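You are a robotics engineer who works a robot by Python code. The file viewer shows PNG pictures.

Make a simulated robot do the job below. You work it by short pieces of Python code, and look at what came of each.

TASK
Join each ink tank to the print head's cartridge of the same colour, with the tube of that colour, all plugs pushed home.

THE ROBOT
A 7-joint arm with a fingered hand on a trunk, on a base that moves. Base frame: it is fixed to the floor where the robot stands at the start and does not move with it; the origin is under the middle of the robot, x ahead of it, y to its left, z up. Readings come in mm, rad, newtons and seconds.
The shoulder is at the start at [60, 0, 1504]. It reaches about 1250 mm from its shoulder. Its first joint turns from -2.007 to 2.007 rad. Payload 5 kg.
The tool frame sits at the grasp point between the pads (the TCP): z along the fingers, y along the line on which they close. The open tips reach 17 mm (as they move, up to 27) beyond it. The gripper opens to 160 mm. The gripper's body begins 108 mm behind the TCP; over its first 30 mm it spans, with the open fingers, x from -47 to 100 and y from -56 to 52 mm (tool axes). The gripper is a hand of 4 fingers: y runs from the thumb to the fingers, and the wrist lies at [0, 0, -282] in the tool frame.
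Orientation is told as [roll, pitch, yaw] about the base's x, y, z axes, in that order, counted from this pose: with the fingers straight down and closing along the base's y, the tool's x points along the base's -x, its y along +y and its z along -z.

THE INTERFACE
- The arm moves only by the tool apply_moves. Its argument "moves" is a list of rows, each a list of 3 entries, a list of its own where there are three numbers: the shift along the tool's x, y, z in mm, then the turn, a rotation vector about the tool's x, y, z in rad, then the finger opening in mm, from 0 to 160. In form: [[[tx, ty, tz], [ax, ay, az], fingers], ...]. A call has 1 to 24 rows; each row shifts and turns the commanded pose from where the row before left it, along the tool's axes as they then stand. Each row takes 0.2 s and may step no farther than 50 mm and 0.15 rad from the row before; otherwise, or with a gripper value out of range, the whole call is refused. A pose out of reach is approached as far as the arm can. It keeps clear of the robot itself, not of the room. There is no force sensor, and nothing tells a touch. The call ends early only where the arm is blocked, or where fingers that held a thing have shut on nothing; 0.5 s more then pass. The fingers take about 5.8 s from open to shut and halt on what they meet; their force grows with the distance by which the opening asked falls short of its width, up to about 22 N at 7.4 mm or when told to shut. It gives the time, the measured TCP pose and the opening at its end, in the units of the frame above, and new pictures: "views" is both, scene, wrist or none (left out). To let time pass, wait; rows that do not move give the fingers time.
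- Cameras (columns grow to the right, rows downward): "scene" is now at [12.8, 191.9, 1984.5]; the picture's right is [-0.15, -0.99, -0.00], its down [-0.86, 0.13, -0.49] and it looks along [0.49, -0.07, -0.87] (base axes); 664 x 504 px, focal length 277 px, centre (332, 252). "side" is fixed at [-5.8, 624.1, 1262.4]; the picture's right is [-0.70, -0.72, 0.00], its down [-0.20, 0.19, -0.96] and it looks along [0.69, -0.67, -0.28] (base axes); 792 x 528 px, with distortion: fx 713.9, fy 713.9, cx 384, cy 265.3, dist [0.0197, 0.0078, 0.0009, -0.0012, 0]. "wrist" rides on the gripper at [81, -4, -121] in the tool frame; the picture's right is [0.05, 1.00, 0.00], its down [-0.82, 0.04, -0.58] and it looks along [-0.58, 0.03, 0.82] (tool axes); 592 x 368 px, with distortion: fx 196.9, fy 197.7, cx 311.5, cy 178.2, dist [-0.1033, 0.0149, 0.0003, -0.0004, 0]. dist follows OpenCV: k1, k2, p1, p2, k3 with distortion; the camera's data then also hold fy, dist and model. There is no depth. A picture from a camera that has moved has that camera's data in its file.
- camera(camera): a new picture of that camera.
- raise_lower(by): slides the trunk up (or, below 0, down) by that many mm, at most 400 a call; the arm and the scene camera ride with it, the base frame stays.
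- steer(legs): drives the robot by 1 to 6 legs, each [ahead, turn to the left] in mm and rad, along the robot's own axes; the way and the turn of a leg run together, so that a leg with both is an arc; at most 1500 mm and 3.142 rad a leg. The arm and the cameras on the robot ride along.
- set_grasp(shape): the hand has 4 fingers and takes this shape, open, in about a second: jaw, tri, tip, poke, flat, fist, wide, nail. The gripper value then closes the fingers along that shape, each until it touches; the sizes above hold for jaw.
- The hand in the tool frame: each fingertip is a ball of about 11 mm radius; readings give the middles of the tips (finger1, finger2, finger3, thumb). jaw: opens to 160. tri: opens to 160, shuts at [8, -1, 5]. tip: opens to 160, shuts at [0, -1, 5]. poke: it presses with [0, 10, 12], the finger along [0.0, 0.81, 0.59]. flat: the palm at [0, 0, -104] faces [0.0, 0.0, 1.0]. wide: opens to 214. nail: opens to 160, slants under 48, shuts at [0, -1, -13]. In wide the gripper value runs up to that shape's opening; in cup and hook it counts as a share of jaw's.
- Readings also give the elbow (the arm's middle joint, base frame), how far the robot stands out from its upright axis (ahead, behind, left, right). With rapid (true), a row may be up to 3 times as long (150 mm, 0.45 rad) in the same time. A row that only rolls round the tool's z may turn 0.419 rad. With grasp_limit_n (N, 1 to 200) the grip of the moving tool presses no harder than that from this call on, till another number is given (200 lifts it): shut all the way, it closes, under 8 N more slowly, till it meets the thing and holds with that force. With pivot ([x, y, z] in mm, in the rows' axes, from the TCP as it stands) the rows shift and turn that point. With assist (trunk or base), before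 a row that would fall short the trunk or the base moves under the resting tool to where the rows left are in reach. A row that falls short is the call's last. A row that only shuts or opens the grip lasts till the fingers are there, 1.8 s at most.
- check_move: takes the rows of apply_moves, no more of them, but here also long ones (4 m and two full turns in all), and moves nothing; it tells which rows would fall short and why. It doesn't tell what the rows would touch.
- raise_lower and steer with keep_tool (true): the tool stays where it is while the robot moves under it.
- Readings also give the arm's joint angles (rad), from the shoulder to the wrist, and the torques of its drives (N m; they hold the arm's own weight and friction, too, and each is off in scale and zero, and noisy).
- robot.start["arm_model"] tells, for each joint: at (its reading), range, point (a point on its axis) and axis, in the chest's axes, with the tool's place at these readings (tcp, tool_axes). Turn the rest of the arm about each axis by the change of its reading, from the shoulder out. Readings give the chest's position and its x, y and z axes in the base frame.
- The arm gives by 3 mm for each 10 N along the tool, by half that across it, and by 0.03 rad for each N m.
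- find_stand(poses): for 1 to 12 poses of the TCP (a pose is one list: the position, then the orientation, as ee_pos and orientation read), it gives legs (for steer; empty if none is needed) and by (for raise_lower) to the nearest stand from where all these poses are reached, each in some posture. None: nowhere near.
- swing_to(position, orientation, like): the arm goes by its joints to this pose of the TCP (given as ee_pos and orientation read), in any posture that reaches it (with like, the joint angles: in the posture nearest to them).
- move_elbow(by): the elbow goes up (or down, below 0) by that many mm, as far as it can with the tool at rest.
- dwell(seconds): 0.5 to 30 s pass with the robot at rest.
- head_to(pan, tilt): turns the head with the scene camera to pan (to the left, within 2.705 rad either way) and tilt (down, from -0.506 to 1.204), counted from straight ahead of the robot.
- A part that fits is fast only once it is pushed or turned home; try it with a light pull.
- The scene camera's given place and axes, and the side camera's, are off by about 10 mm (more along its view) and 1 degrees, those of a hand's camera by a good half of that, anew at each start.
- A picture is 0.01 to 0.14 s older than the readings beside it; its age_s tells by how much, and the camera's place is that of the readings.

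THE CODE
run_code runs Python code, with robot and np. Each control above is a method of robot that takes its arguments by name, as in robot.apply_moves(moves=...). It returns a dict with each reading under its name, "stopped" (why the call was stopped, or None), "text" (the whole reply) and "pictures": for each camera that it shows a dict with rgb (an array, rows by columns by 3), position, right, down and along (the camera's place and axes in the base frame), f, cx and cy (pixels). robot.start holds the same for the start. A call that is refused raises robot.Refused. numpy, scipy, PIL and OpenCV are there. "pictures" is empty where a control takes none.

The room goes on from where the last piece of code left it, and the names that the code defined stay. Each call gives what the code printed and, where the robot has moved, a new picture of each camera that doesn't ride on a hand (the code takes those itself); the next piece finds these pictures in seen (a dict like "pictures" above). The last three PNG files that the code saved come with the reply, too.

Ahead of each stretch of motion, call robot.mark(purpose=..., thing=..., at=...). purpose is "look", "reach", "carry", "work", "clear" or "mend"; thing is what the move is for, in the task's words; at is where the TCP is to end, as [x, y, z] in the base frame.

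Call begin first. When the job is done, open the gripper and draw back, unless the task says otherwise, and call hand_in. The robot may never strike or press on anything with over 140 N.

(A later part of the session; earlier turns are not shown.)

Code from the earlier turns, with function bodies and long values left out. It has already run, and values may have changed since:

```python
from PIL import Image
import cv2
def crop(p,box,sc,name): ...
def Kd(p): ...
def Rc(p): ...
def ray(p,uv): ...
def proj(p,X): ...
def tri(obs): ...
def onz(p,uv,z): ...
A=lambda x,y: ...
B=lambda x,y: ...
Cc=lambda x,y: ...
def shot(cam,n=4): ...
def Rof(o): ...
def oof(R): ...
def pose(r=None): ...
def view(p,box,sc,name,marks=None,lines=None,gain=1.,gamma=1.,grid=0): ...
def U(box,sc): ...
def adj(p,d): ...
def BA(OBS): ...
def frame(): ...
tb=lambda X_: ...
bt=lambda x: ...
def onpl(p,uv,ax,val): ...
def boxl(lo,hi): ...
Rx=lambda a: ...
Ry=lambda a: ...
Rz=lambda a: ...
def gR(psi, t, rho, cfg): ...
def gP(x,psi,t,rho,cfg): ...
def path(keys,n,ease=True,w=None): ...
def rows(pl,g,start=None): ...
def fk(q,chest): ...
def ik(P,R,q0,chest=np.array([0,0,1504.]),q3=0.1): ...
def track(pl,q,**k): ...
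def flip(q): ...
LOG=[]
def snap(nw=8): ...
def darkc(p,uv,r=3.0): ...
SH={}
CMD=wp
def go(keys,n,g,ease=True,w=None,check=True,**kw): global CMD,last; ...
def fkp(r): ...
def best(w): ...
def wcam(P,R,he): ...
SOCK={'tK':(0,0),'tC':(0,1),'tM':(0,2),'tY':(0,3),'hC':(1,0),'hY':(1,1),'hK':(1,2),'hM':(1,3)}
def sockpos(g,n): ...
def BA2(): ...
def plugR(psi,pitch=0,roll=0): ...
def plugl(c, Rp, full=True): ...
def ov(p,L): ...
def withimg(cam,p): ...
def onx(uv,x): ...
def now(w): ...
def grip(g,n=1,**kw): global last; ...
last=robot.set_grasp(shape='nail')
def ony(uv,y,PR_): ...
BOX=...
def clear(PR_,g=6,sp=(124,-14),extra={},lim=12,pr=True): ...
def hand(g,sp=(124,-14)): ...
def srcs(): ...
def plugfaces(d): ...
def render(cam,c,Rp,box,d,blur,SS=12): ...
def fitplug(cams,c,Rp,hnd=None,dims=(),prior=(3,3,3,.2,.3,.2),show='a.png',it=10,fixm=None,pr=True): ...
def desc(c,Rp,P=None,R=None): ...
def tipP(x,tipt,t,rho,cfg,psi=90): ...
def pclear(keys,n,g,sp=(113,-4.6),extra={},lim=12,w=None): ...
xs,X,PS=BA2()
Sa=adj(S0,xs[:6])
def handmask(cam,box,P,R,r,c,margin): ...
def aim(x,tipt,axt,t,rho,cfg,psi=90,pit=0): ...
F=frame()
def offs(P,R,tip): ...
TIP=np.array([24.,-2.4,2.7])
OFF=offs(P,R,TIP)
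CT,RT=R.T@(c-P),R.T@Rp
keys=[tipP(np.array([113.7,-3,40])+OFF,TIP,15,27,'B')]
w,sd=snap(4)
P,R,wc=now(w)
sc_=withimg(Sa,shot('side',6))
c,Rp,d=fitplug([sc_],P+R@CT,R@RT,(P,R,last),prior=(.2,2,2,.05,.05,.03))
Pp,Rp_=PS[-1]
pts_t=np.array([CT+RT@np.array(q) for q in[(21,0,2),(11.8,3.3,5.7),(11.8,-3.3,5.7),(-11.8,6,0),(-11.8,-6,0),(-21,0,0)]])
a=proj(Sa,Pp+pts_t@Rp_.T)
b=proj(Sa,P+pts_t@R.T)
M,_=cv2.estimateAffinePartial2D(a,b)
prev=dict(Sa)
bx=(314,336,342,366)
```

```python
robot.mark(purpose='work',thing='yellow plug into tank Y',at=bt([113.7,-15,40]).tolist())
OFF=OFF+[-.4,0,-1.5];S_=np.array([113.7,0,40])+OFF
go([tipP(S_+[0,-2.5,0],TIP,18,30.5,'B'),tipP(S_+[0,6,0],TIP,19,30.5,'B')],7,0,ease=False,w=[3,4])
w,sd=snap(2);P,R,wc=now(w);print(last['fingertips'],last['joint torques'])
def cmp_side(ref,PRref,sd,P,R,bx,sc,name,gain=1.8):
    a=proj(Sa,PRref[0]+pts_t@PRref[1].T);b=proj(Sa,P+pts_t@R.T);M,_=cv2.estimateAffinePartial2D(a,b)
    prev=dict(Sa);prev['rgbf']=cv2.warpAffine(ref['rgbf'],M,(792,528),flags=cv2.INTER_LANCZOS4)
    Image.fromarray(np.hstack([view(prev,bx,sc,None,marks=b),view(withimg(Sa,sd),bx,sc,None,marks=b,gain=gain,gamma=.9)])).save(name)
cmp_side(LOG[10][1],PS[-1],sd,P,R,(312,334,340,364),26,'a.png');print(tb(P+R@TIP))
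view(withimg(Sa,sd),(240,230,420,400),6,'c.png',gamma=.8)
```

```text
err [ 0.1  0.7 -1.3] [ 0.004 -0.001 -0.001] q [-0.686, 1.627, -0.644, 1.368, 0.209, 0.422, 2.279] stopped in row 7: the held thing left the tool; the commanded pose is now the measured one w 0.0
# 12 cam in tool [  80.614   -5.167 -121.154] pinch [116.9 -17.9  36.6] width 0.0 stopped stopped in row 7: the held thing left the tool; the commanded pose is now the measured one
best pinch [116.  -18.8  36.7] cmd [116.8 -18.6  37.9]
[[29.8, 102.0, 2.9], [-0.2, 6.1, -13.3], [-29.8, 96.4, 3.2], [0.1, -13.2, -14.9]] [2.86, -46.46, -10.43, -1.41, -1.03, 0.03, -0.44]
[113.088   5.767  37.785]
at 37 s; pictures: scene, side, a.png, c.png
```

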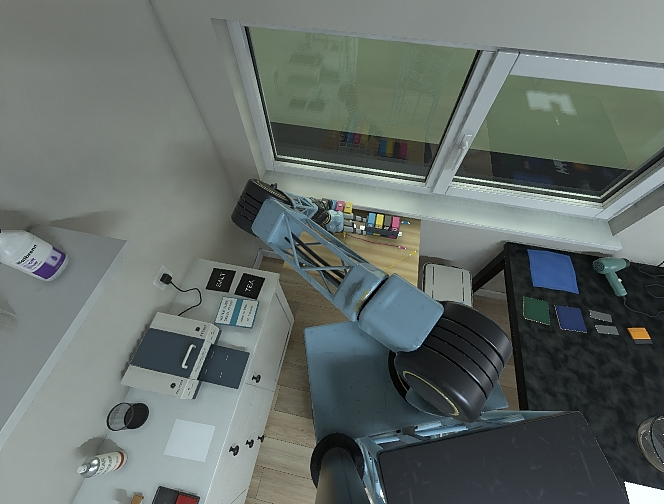

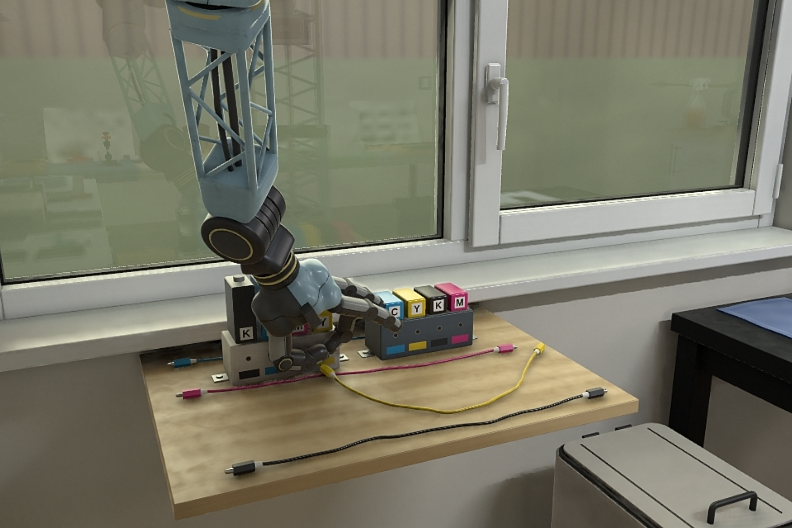

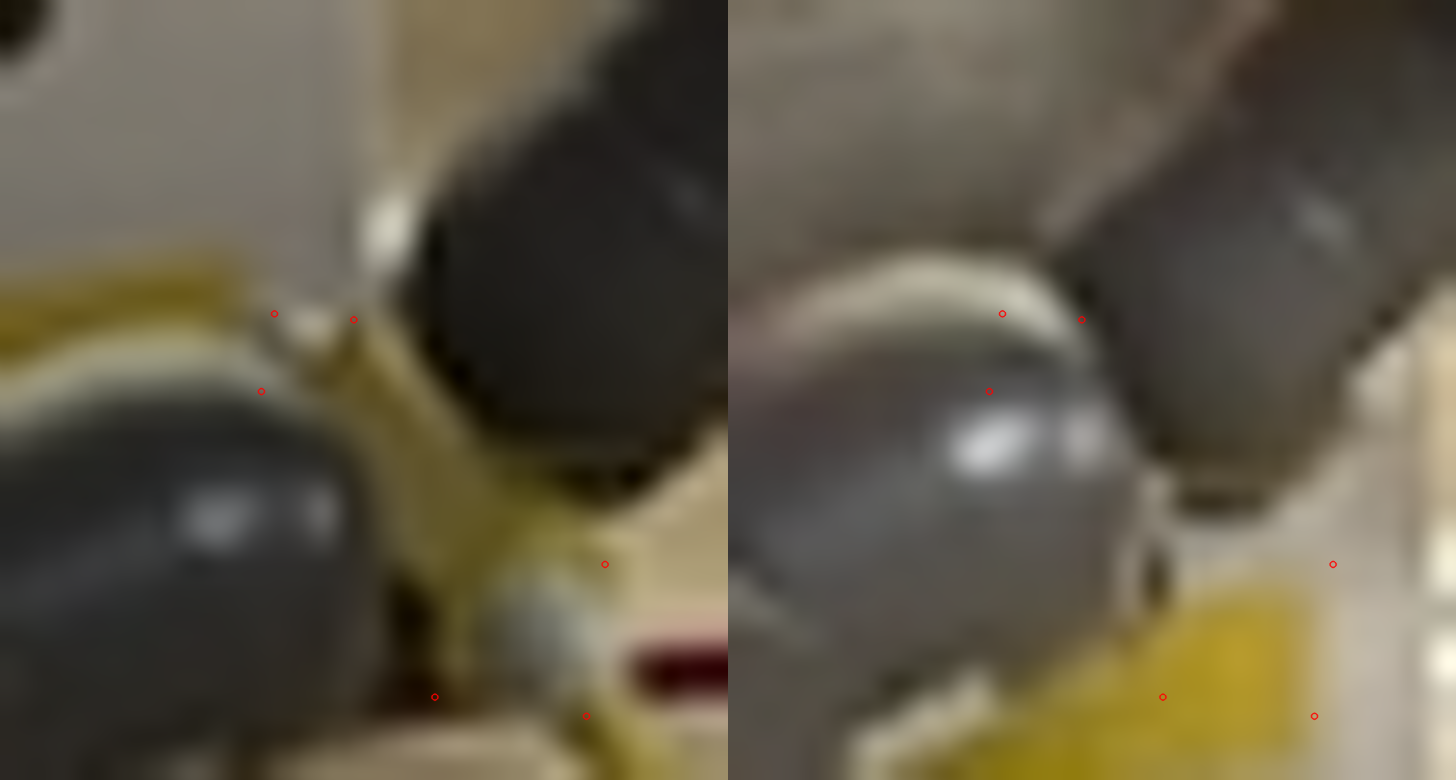

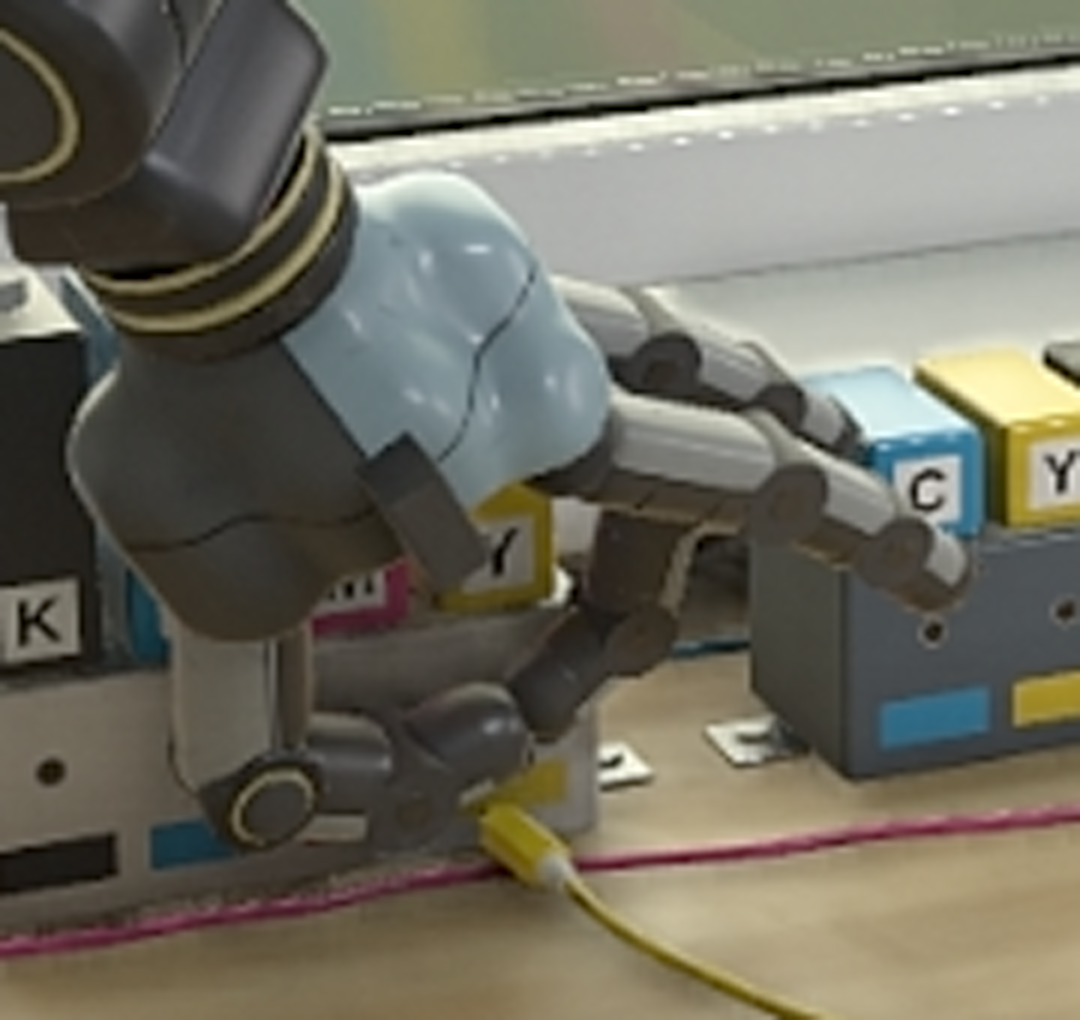

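```python
CMD=pose()
def reg(ref,PRref,cur,PRcur,tp,half=9):
    a=proj(Sa,PRref[0]+tp@PRref[1].T);b=proj(Sa,PRcur[0]+tp@PRcur[1].T);M,_=cv2.estimateAffine2D(a,b)
    g0=cv2.warpAffine(ref['rgbf'].mean(2),M,(792,528),flags=cv2.INTER_CUBIC);g1=cur['rgbf'].mean(2)
    x,y=b.mean(0).round().astype(int);up=lambda g:cv2.resize(g,None,fx=8,fy=8,interpolation=cv2.INTER_CUBIC)
    m=cv2.matchTemplate(up(g1[y-half-4:y+half+4,x-half-4:x+half+4]),up(g0[y-half:y+half,x-half:x+half]),cv2.TM_CCOEFF_NORMED)
    _,mx,_,l=cv2.minMaxLoc(m);return np.array(l)/8-4,round(mx,2)
def onxt(uv,x,PR_):
    o,v=ray(Sa,uv);o=PR_[1].T@(o-PR_[0]);v=PR_[1].T@v;return o+v*(x-o[0])/v[0]
f=U((200,280),6)
for nm,q,x in(('box',(760,300),-64),('thumb knuckle',(545,380),-18),('thumb joint',(570,585),-17)):
    p0=onxt(f(*q),x,PS[-1]);tp=p0+np.array([[0,8,8],[0,-8,8],[0,8,-8],[0,-8,-8]])
    print(nm,p0.round(0),[reg(LOG[10][1],PS[-1],LOG[i][1],best(LOG[i][0]),tp) for i in(11,12)])
for i in(10,11,12):
    r=LOG[i][0]['r'];print([tb(p+r_@TIP).round(1) for p,r_ in(best(LOG[i][0]),fkp(r),pose(r))],r['chest position'])
print(proj(Sa,bt([[113.7,0,40],[114.7,0,40],[113.7,1,40],[113.7,0,41]]))-SH['tY'])
view(withimg(Sa,sd),(280,320,640,450),4.3,'a.png')
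```

```text
box [ -64.   -3. -136.] [(array([-3.   ,  0.875]), 0.53), (array([-0.5, -2. ]), 0.51)]
thumb knuckle [ -18.  -45. -111.] [(array([ 0.  , -1.25]), 0.98), (array([ 0.625, -0.75 ]), 0.95)]
thumb joint [-17. -64. -56.] [(array([ 0.125, -0.75 ]), 0.89), (array([ 1. , -1.5]), 0.88)]
[array([111.7, -58.6,  41.1]), array([111.1, -58.3,  41.4]), array([112.1, -57.1,  41.2])] [-0.4, 1.0, 1502.3]
[array([113.2,  -4.7,  40.6]), array([112.5,  -4.2,  42. ]), array([113.6,  -4.3,  41. ])] [-0.6, 1.3, 1505.0]
[array([113.1,   5.8,  37.8]), array([113.1,   6. ,  38.9]), array([114. ,   6.6,  37.7])] [-0.3, 1.0, 1505.0]
[[ 0.039 -0.006]
 [ 0.679 -0.108]
 [-0.171 -0.239]
 [ 0.02  -0.632]]
at 37 s; pictures: a.png
```

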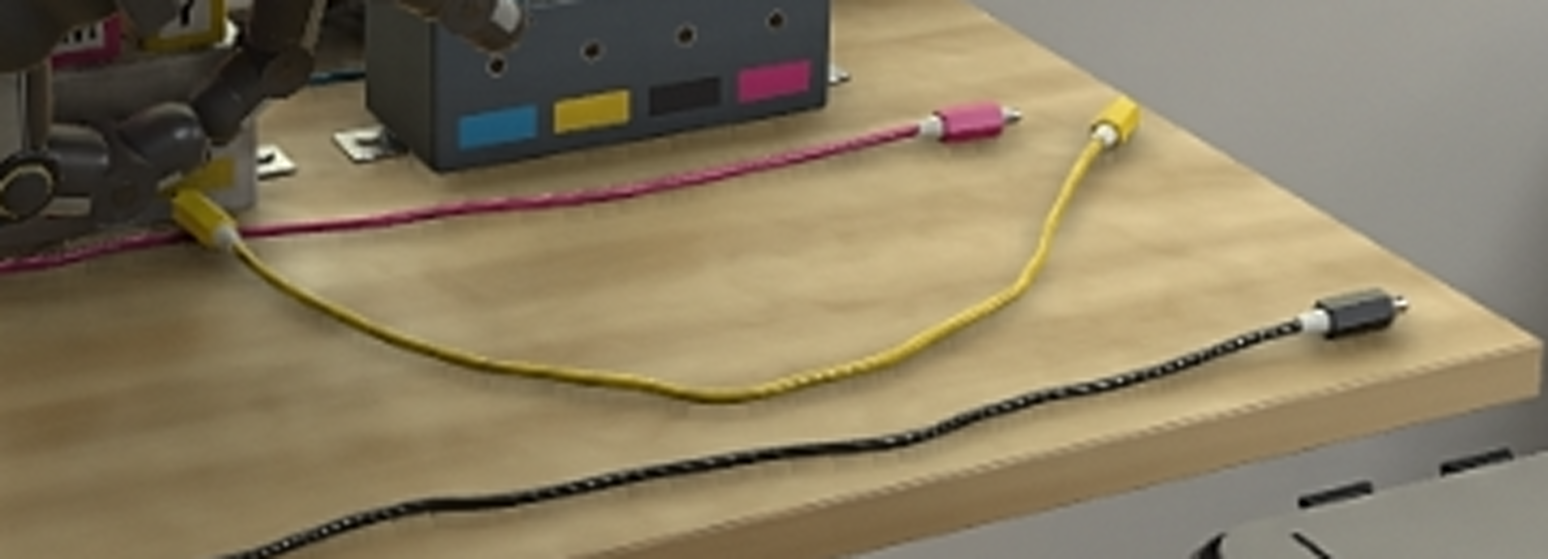

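```python
sc_=withimg(Sa,shot('side',6))
view(sc_,(305,352,355,392),22,'b.png',gamma=.7)
for z in(6,10,14,18): print(z,onpl(Sa,(327.2,370.2),2,z))
f=U((280,320),4.3)
print('mag',[onpl(Sa,f(*q),2,2).round() for q in[(100,252),(180,240),(260,231)]])
print('black',[onpl(Sa,f(*q),2,2).round() for q in[(230,556),(330,528),(410,506),(510,497),(700,460),(880,441),(1050,392)]])
print('yR',onpl(Sa,f(1118,120),2,6),onpl(Sa,f(1097,144),2,6))
print('edge',[onpl(Sa,q,2,0).round(1) for q in[(174,504),f(1538,345),f(1200,135)]])
f=U((260,115),12);print('tip shape, shut',onx(f(150,650),15),onx(f(1170,665),12))
c,Rp,d=fitplug([sc_],bt(onpl(Sa,(327.2,370.2),2,11)),plugR(97,10),(P,R,last),prior=(3,3,3,.3,.2,.2));desc(c,Rp)
```

```text
6 [113.812 -11.798   6.   ]
10 [111.072 -20.376  10.   ]
14 [108.333 -28.955  14.   ]
18 [105.593 -37.533  18.   ]
mag [array([ 75., -16.,   2.]), array([103., -17.,   2.]), array([131., -21.,   2.])]
black [array([  51., -223.,    2.]), array([  82., -219.,    2.]), array([ 107., -217.,    2.]), array([ 136., -224.,    2.]), array([ 196., -226.,    2.]), array([ 250., -237.,    2.]), array([ 314., -230.,    2.])]
yR [454.155 -62.938   6.   ] [433.836 -79.167   6.   ]
edge [array([-136.8, -258.2,    0. ]), array([ 476.6, -260.5,    0. ]), array([482.4, -75.1,   0. ])]
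tip shape, shut [ 15.    -26.504 -20.962] [ 12.     27.504 -14.283]
cost 526.6 852 px [282] dx [ 2.307 -0.866 -2.334  0.168  0.01   0.135] sd [0.587 0.345 0.404 0.023 0.01  0.01 ]
plug [110.92 -19.76   9.1 ] tip [105.62   0.23  12.74] psi 104.8 pitch 10.0 roll 8.1
at 37 s; pictures: b.png, a.png
```

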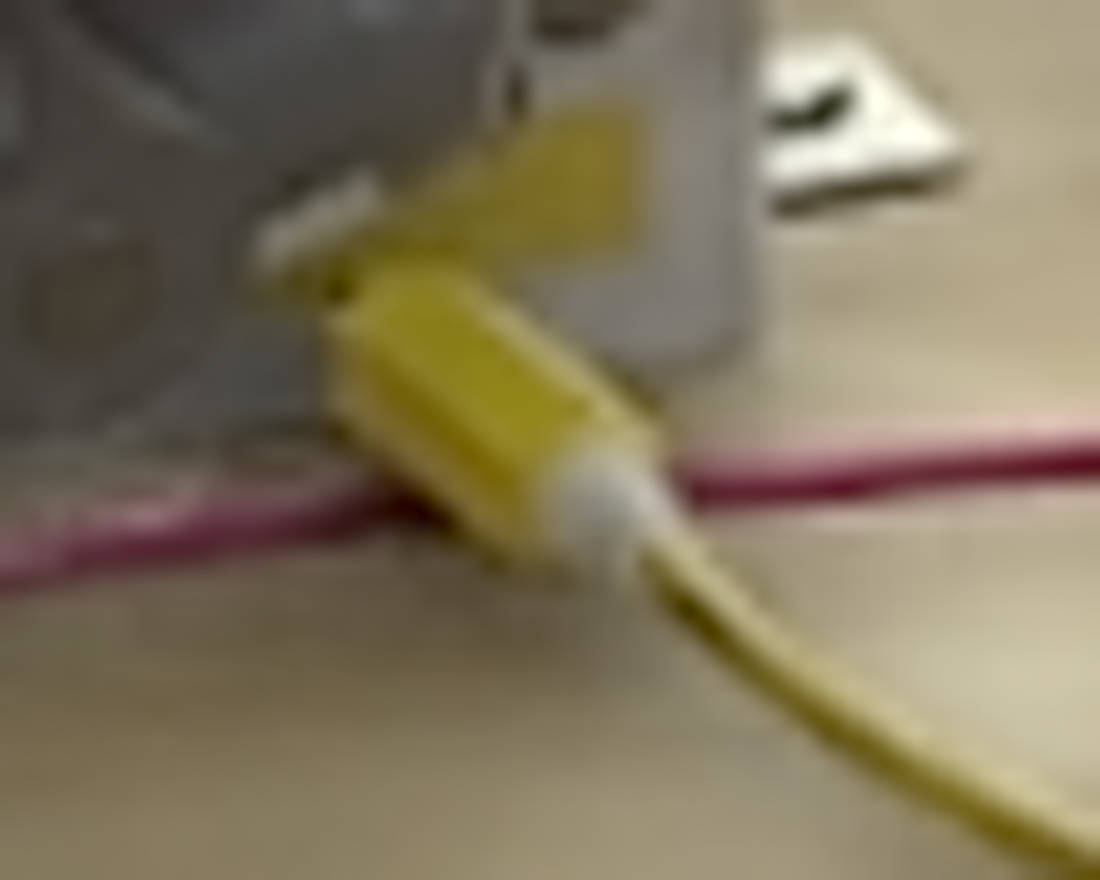

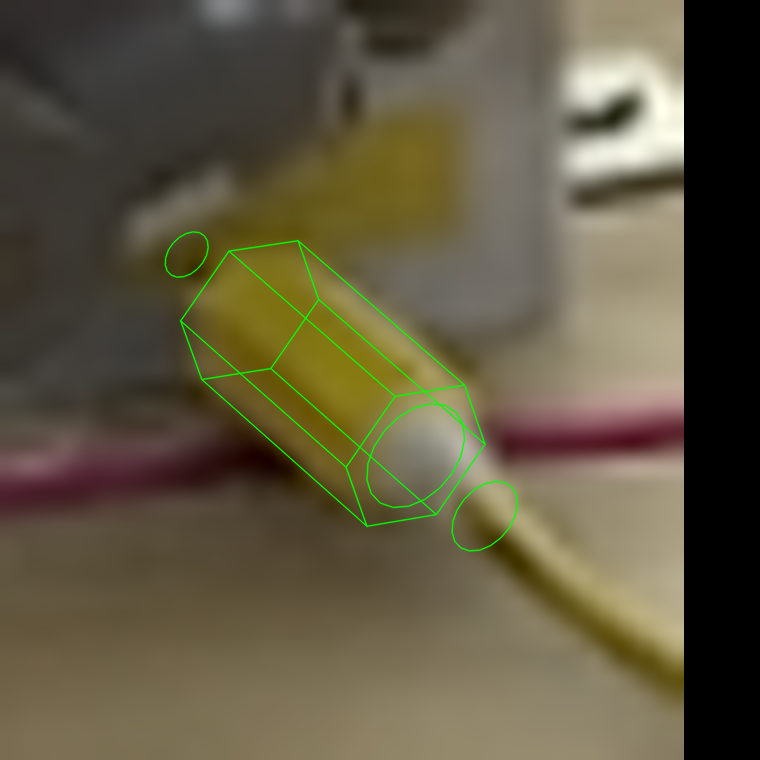

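```python
BOX['headbase']=((205,0,0),(368,68,62));BOX['carts']=((212,4,62),(360,63,94));BOX['table']=((-138,-259,-20),(482,180,0.))
for ps in(78,81,84):
    for t in(25,28): print(ps,t,end=' ');clear(gP([111.6,-23.5,3],ps,t,2.5,'B'),24,(126,-16),lim=8)
keys=[gP([114,-38,37],85,25,24,'B'),gP([111,-36,32],80,27,2.5,'B')]
pclear(keys,7,26,(124,-14));pclear(keys,7,26,(102,3))
```

```text
78 25 {'cam-tanks': -0.4, 'f2-table': 0.7, 'th-table': -1.3, 'f3-table': -3.4}
78 28 {'cam-tanks': 4.6, 'f2-table': 0.5, 'th-table': -1.6, 'f3-table': -5.1}
81 25 {'cam-tanks': -0.3, 'f2-table': 0.7, 'th-table': -1.3, 'f3-table': -3.4}
81 28 {'cam-tanks': 5.4, 'f2-table': 0.5, 'th-table': -1.6, 'f3-table': -5.1}
84 25 {'cam-tanks': -0.1, 'f1-headbase': 4.0, 'f2-table': 0.7, 'th-table': -1.3, 'f3-table': -3.4}
84 28 {'cam-tanks': 6.2, 'f1-headbase': 5.3, 'f2-table': 0.5, 'th-table': -1.6, 'f3-table': -5.1}
{'cam-tanks': (7.3, 0), 'f1-carts': (11.2, 0)}
{'cam-tanks': (7.3, 0), 'f1-carts': (-3.2, 0), 'f1-headbase': (11.9, 3), 'f3-table': (6.5, 6)}
at 37 s; pictures: none, as the robot has not moved
```

```python
robot.mark(purpose='mend',thing='yellow tube, left plug',at=bt([111.6,-23.5,3]).tolist())
keys=[gP([114,-38,37],86,25,25,'B'),gP([111,-34,28],83,28,4,'B')]
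go(keys,8,30,grasp_limit_n=200)
w,sd=snap();P,R,wc=now(w);print(last['fingertips'],last['joint torques'])
view(wc,(0,0,592,368),2.6,'b.png',proj(wc,[X[k] for k in SOCK]))
c,Rp,d=fitplug([wc,withimg(Sa,sd)],c,Rp,(P,R,last),prior=(3,3,3,.3,.2,.2));desc(c,Rp)
```

```text
err [-1.8  0.3  2.1] [-0.001  0.001  0.001] q [-0.501, 1.47, -0.393, 1.653, 0.258, -0.204, 2.29] None w 30.2
# 13 cam in tool [  79.36    -3.886 -120.454] pinch [109.2 -33.7  30.1] width 30.2 stopped None
best pinch [109.  -34.7  29.4] cmd [111. -34.  28.]
[[30.0, 126.1, -14.8], [0.5, 26.2, -12.0], [-30.2, 116.4, -7.2], [0.4, -27.9, -12.7]] [2.64, -45.75, -5.22, -1.36, -0.38, -0.66, -0.33]
cost 882.1 3522 px [895, 277] dx [-2.389  1.751  1.411  0.452  0.01  -0.059] sd [0.046 0.041 0.089 0.009 0.005 0.004]
plug [110.12 -22.7   10.31] tip [105.84  -2.36  13.31] psi 101.9 pitch 8.2 roll 34.3
at 39 s; pictures: scene, side, b.png, a.png
```

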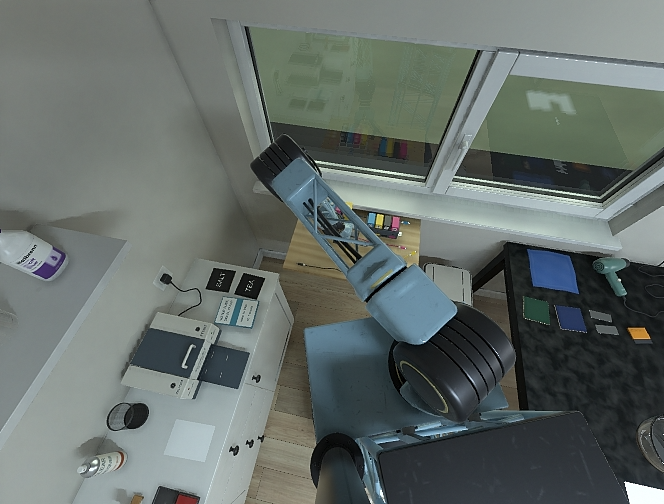

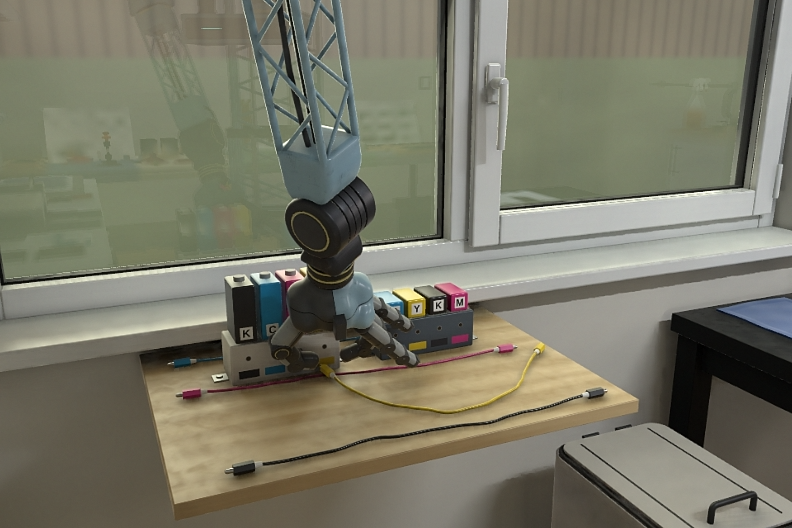

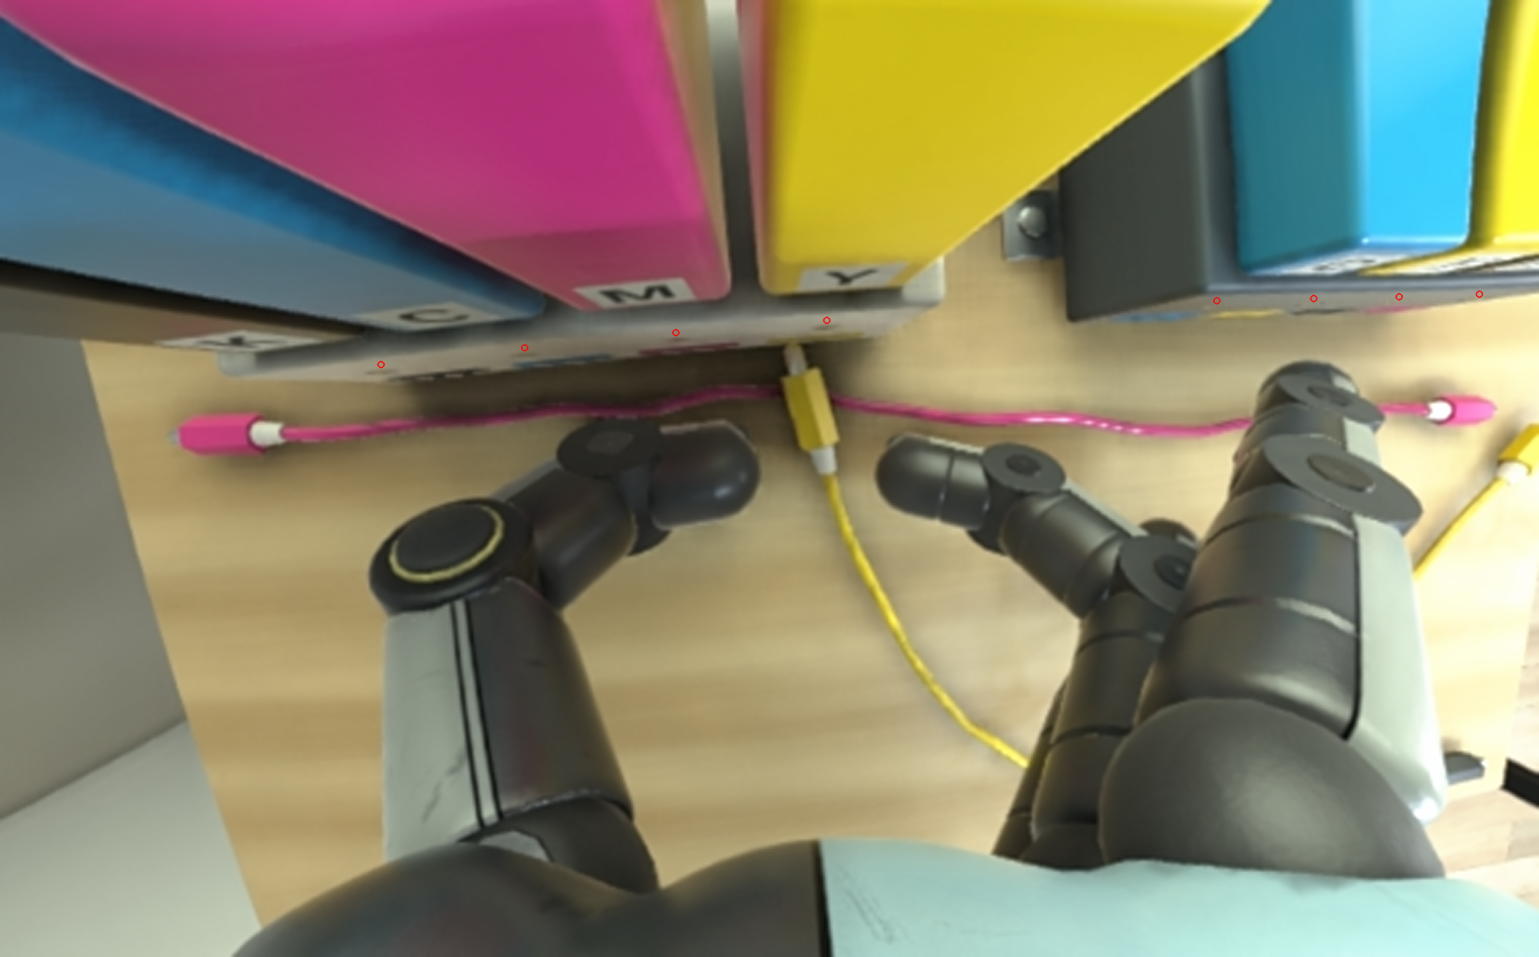

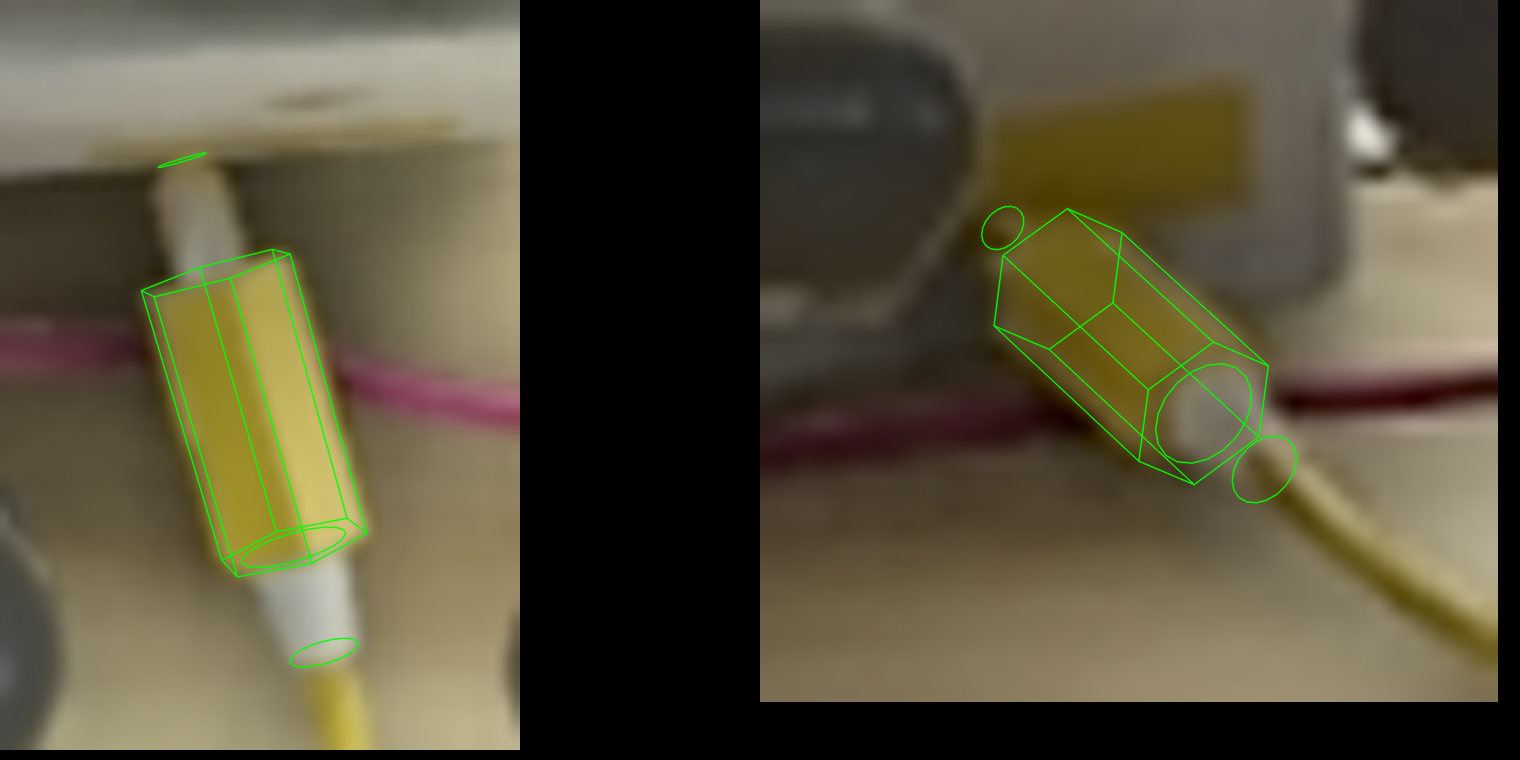

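```python
go([gP([114.5,-28.5,6],83,28,4,'B'),gP([115,-23.8,1.8],83,28,3.5,'B')],6,24,w=[3,2])
w,sd=snap(4);P,R,wc=now(w);print(last['fingertips'],last['joint torques'])
view(wc,(250,115,380,215),10,'b.png')
c,Rp,d=fitplug([wc,withimg(Sa,sd)],c,Rp,(P,R,last),prior=(3,3,3,.3,.2,.2));desc(c,Rp,P,R)
print([tb(P+R@np.array(t)).round(1) for t in last['fingertips']])
view(withimg(Sa,sd),(295,345,365,395),16,'c.png',gamma=.7)
```

```text
err [-1.8 -1.   2.1] [-0.001  0.003  0.005] q [-0.473, 1.518, -0.382, 1.593, 0.265, -0.209, 2.279] None w 23.7
# 14 cam in tool [  80.07    -4.181 -120.248] pinch [113.2 -24.8   3.9] width 23.7 stopped None
best pinch [112.3 -25.5   3.6] cmd [115.  -23.8   1.8]
[[29.9, 122.0, -11.9], [-0.3, 22.2, -12.1], [-29.6, 124.9, -17.1], [0.4, -24.2, -15.0]] [4.24, -43.9, -4.41, -2.17, -0.47, -0.58, -0.45]
cost 1420.6 4290 px [1180, 248] dx [ 0.147  0.003 -0.294  0.011  0.032 -0.017] sd [0.039 0.059 0.072 0.008 0.004 0.004]
plug [109.91 -22.56  10.09] tip [105.52  -2.15  12.34] psi 102.1 pitch 6.1 roll 35.0
  in tool [ 5.42 -2.87 -7.66] tip [24.05 -9.62 -0.7 ] tilt 19.4 yaw -18.7
[array([235.1, -18.5,  32.8]), array([133.8, -32.7,  12.8]), array([232.6, -73.5,   9.6]), array([ 87.6, -27.7,  12.9])]
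at 41 s; pictures: scene, side, b.png, a.png, c.png
```

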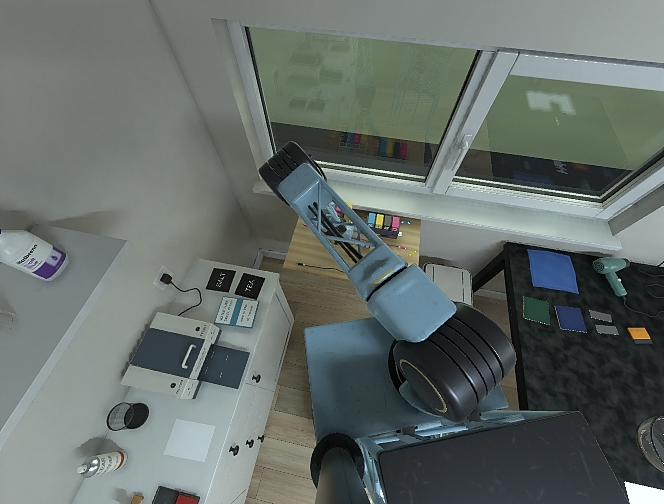

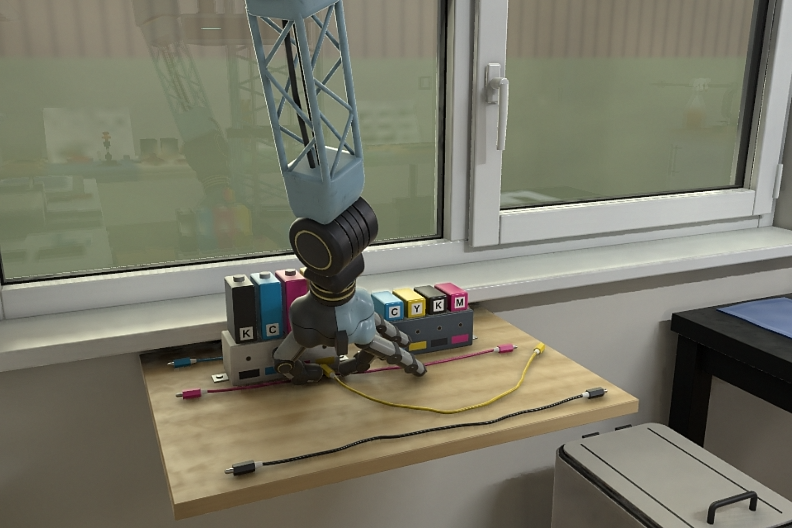

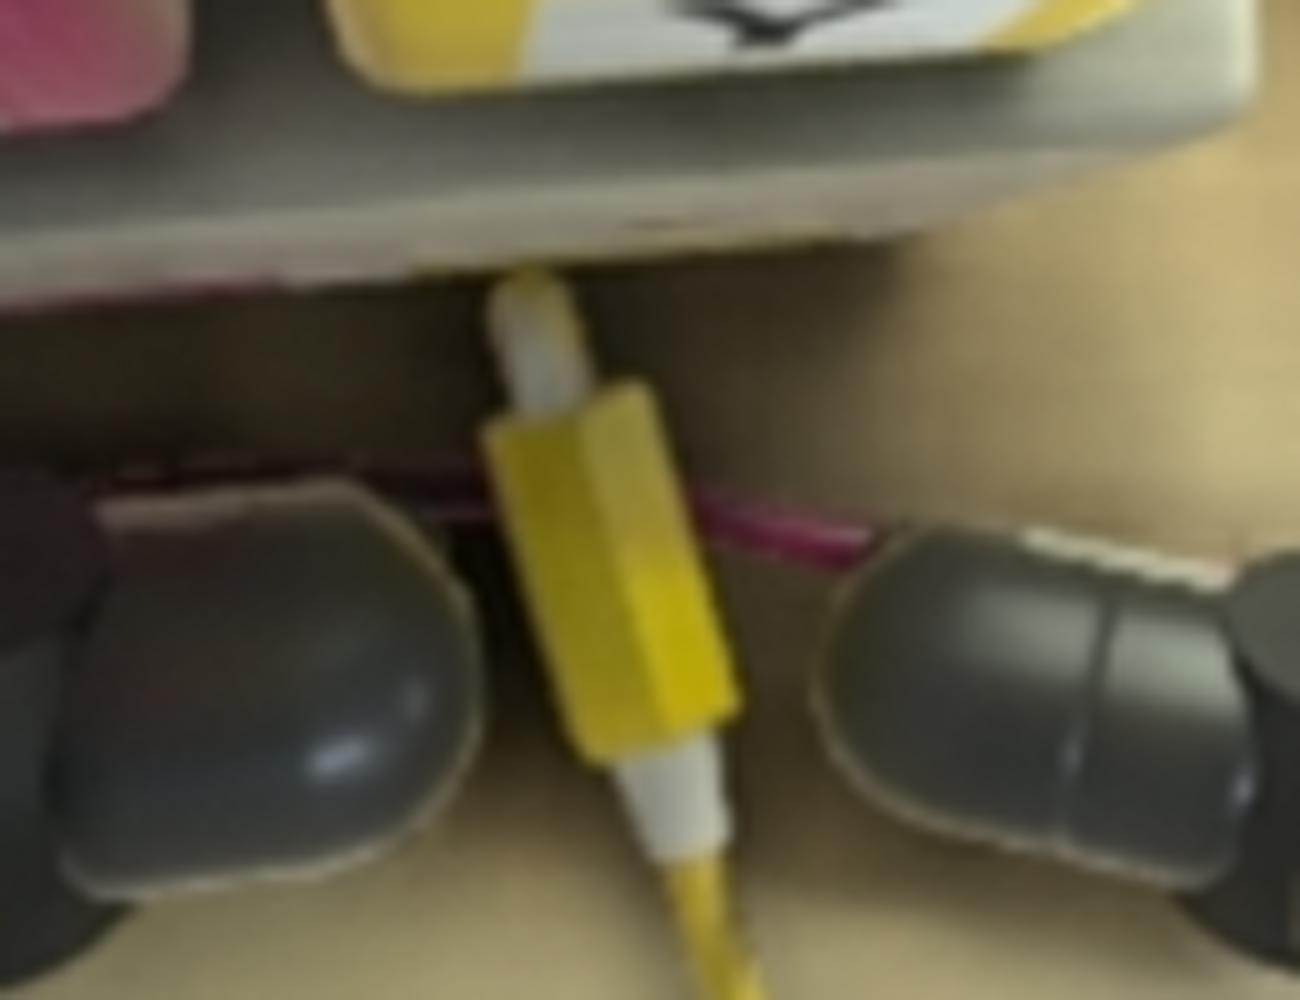

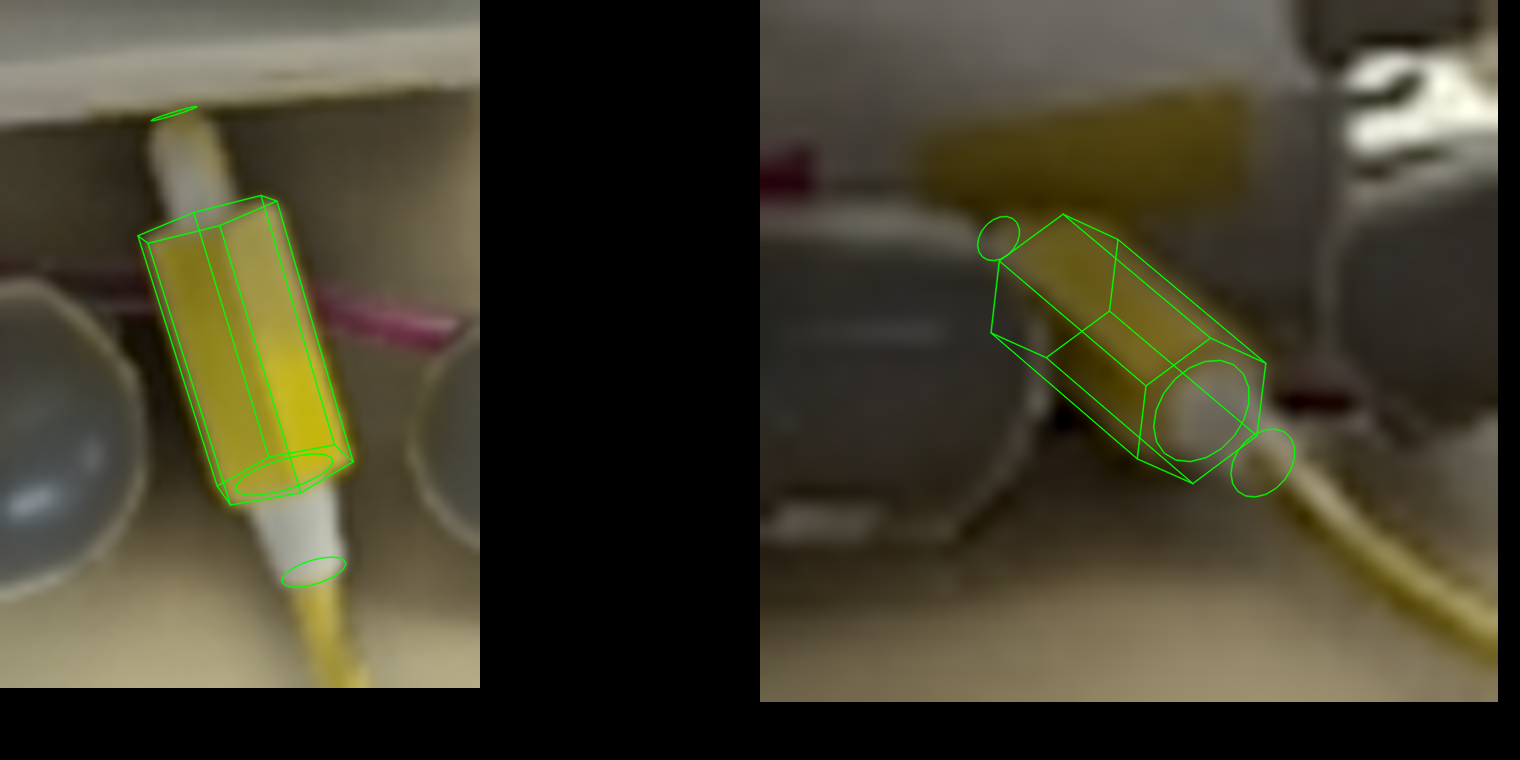

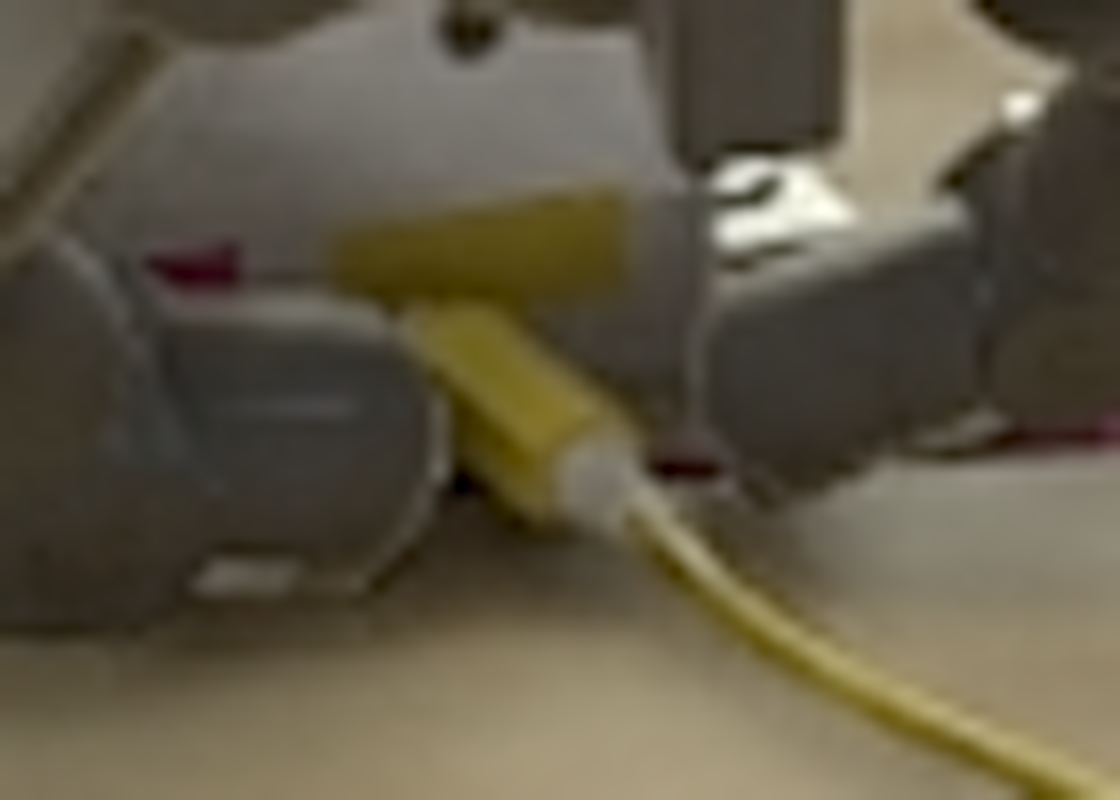

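```python
go([gP([115.3,-22.8,1.2],83,28,3,'B')],1,22)
grip(0,grasp_limit_n=10)
w,sd=snap(6);P,R,wc=now(w);print(last['fingertips'],last['joint torques'])
view(wc,(250,115,380,215),10,'b.png',gamma=.8)
c,Rp,d=fitplug([wc],bt([111,-22.5,10]),plugR(90,6,32),(P,R,last),prior=(3,3,3,.3,.2,.2),it=14);desc(c,Rp,P,R)
print([tb(P+R@np.array(t)).round(1) for t in last['fingertips']])
view(withimg(Sa,sd),(295,345,365,395),16,'c.png',gamma=.7)
```

```text
err [-2.2 -0.6  3.4] [-0.001 -0.001  0.002] q [-0.459, 1.513, -0.374, 1.593, 0.257, -0.215, 2.276] None w 22.2
w 7.8 None [[29.9, 110.2, -3.1], [0.4, 12.4, -12.9], [-30.4, 124.0, -13.5], [0.3, -18.3, -14.7]] [1.05, -45.61, -4.74, -2.81, -0.47, -1.22, -0.41]
# 15 cam in tool [  79.029   -5.261 -121.041] pinch [116.5 -22.5   4.7] width 7.8 stopped None
best pinch [115.1 -24.    4.2] cmd [115.3 -22.8   1.2]
[[29.9, 110.2, -3.1], [0.4, 12.4, -12.9], [-30.4, 124.0, -13.5], [0.3, -18.3, -14.7]] [1.05, -45.61, -4.74, -2.81, -0.47, -1.22, -0.41]
cost 624.5 2619 px [871] dx [-0.256 -1.741 -0.433  0.107 -0.02   0.01 ] sd [0.085 0.155 0.203 0.016 0.007 0.006]
plug [112.25 -22.62   8.69] tip [112.32  -1.79  11.35] psi 89.8 pitch 7.3 roll 37.8
  in tool [ 3.04 -3.16 -6.67] tip [22.65 -5.53  0.46] tilt 19.9 yaw -6.5
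[array([227.1, -11.6,  25.3]), array([126.7, -29.7,  14. ]), array([234.6, -71.2,   7.4]), array([ 96.1, -26.8,  13.5])]
at 43 s; pictures: scene, side, b.png, a.png, c.png
```

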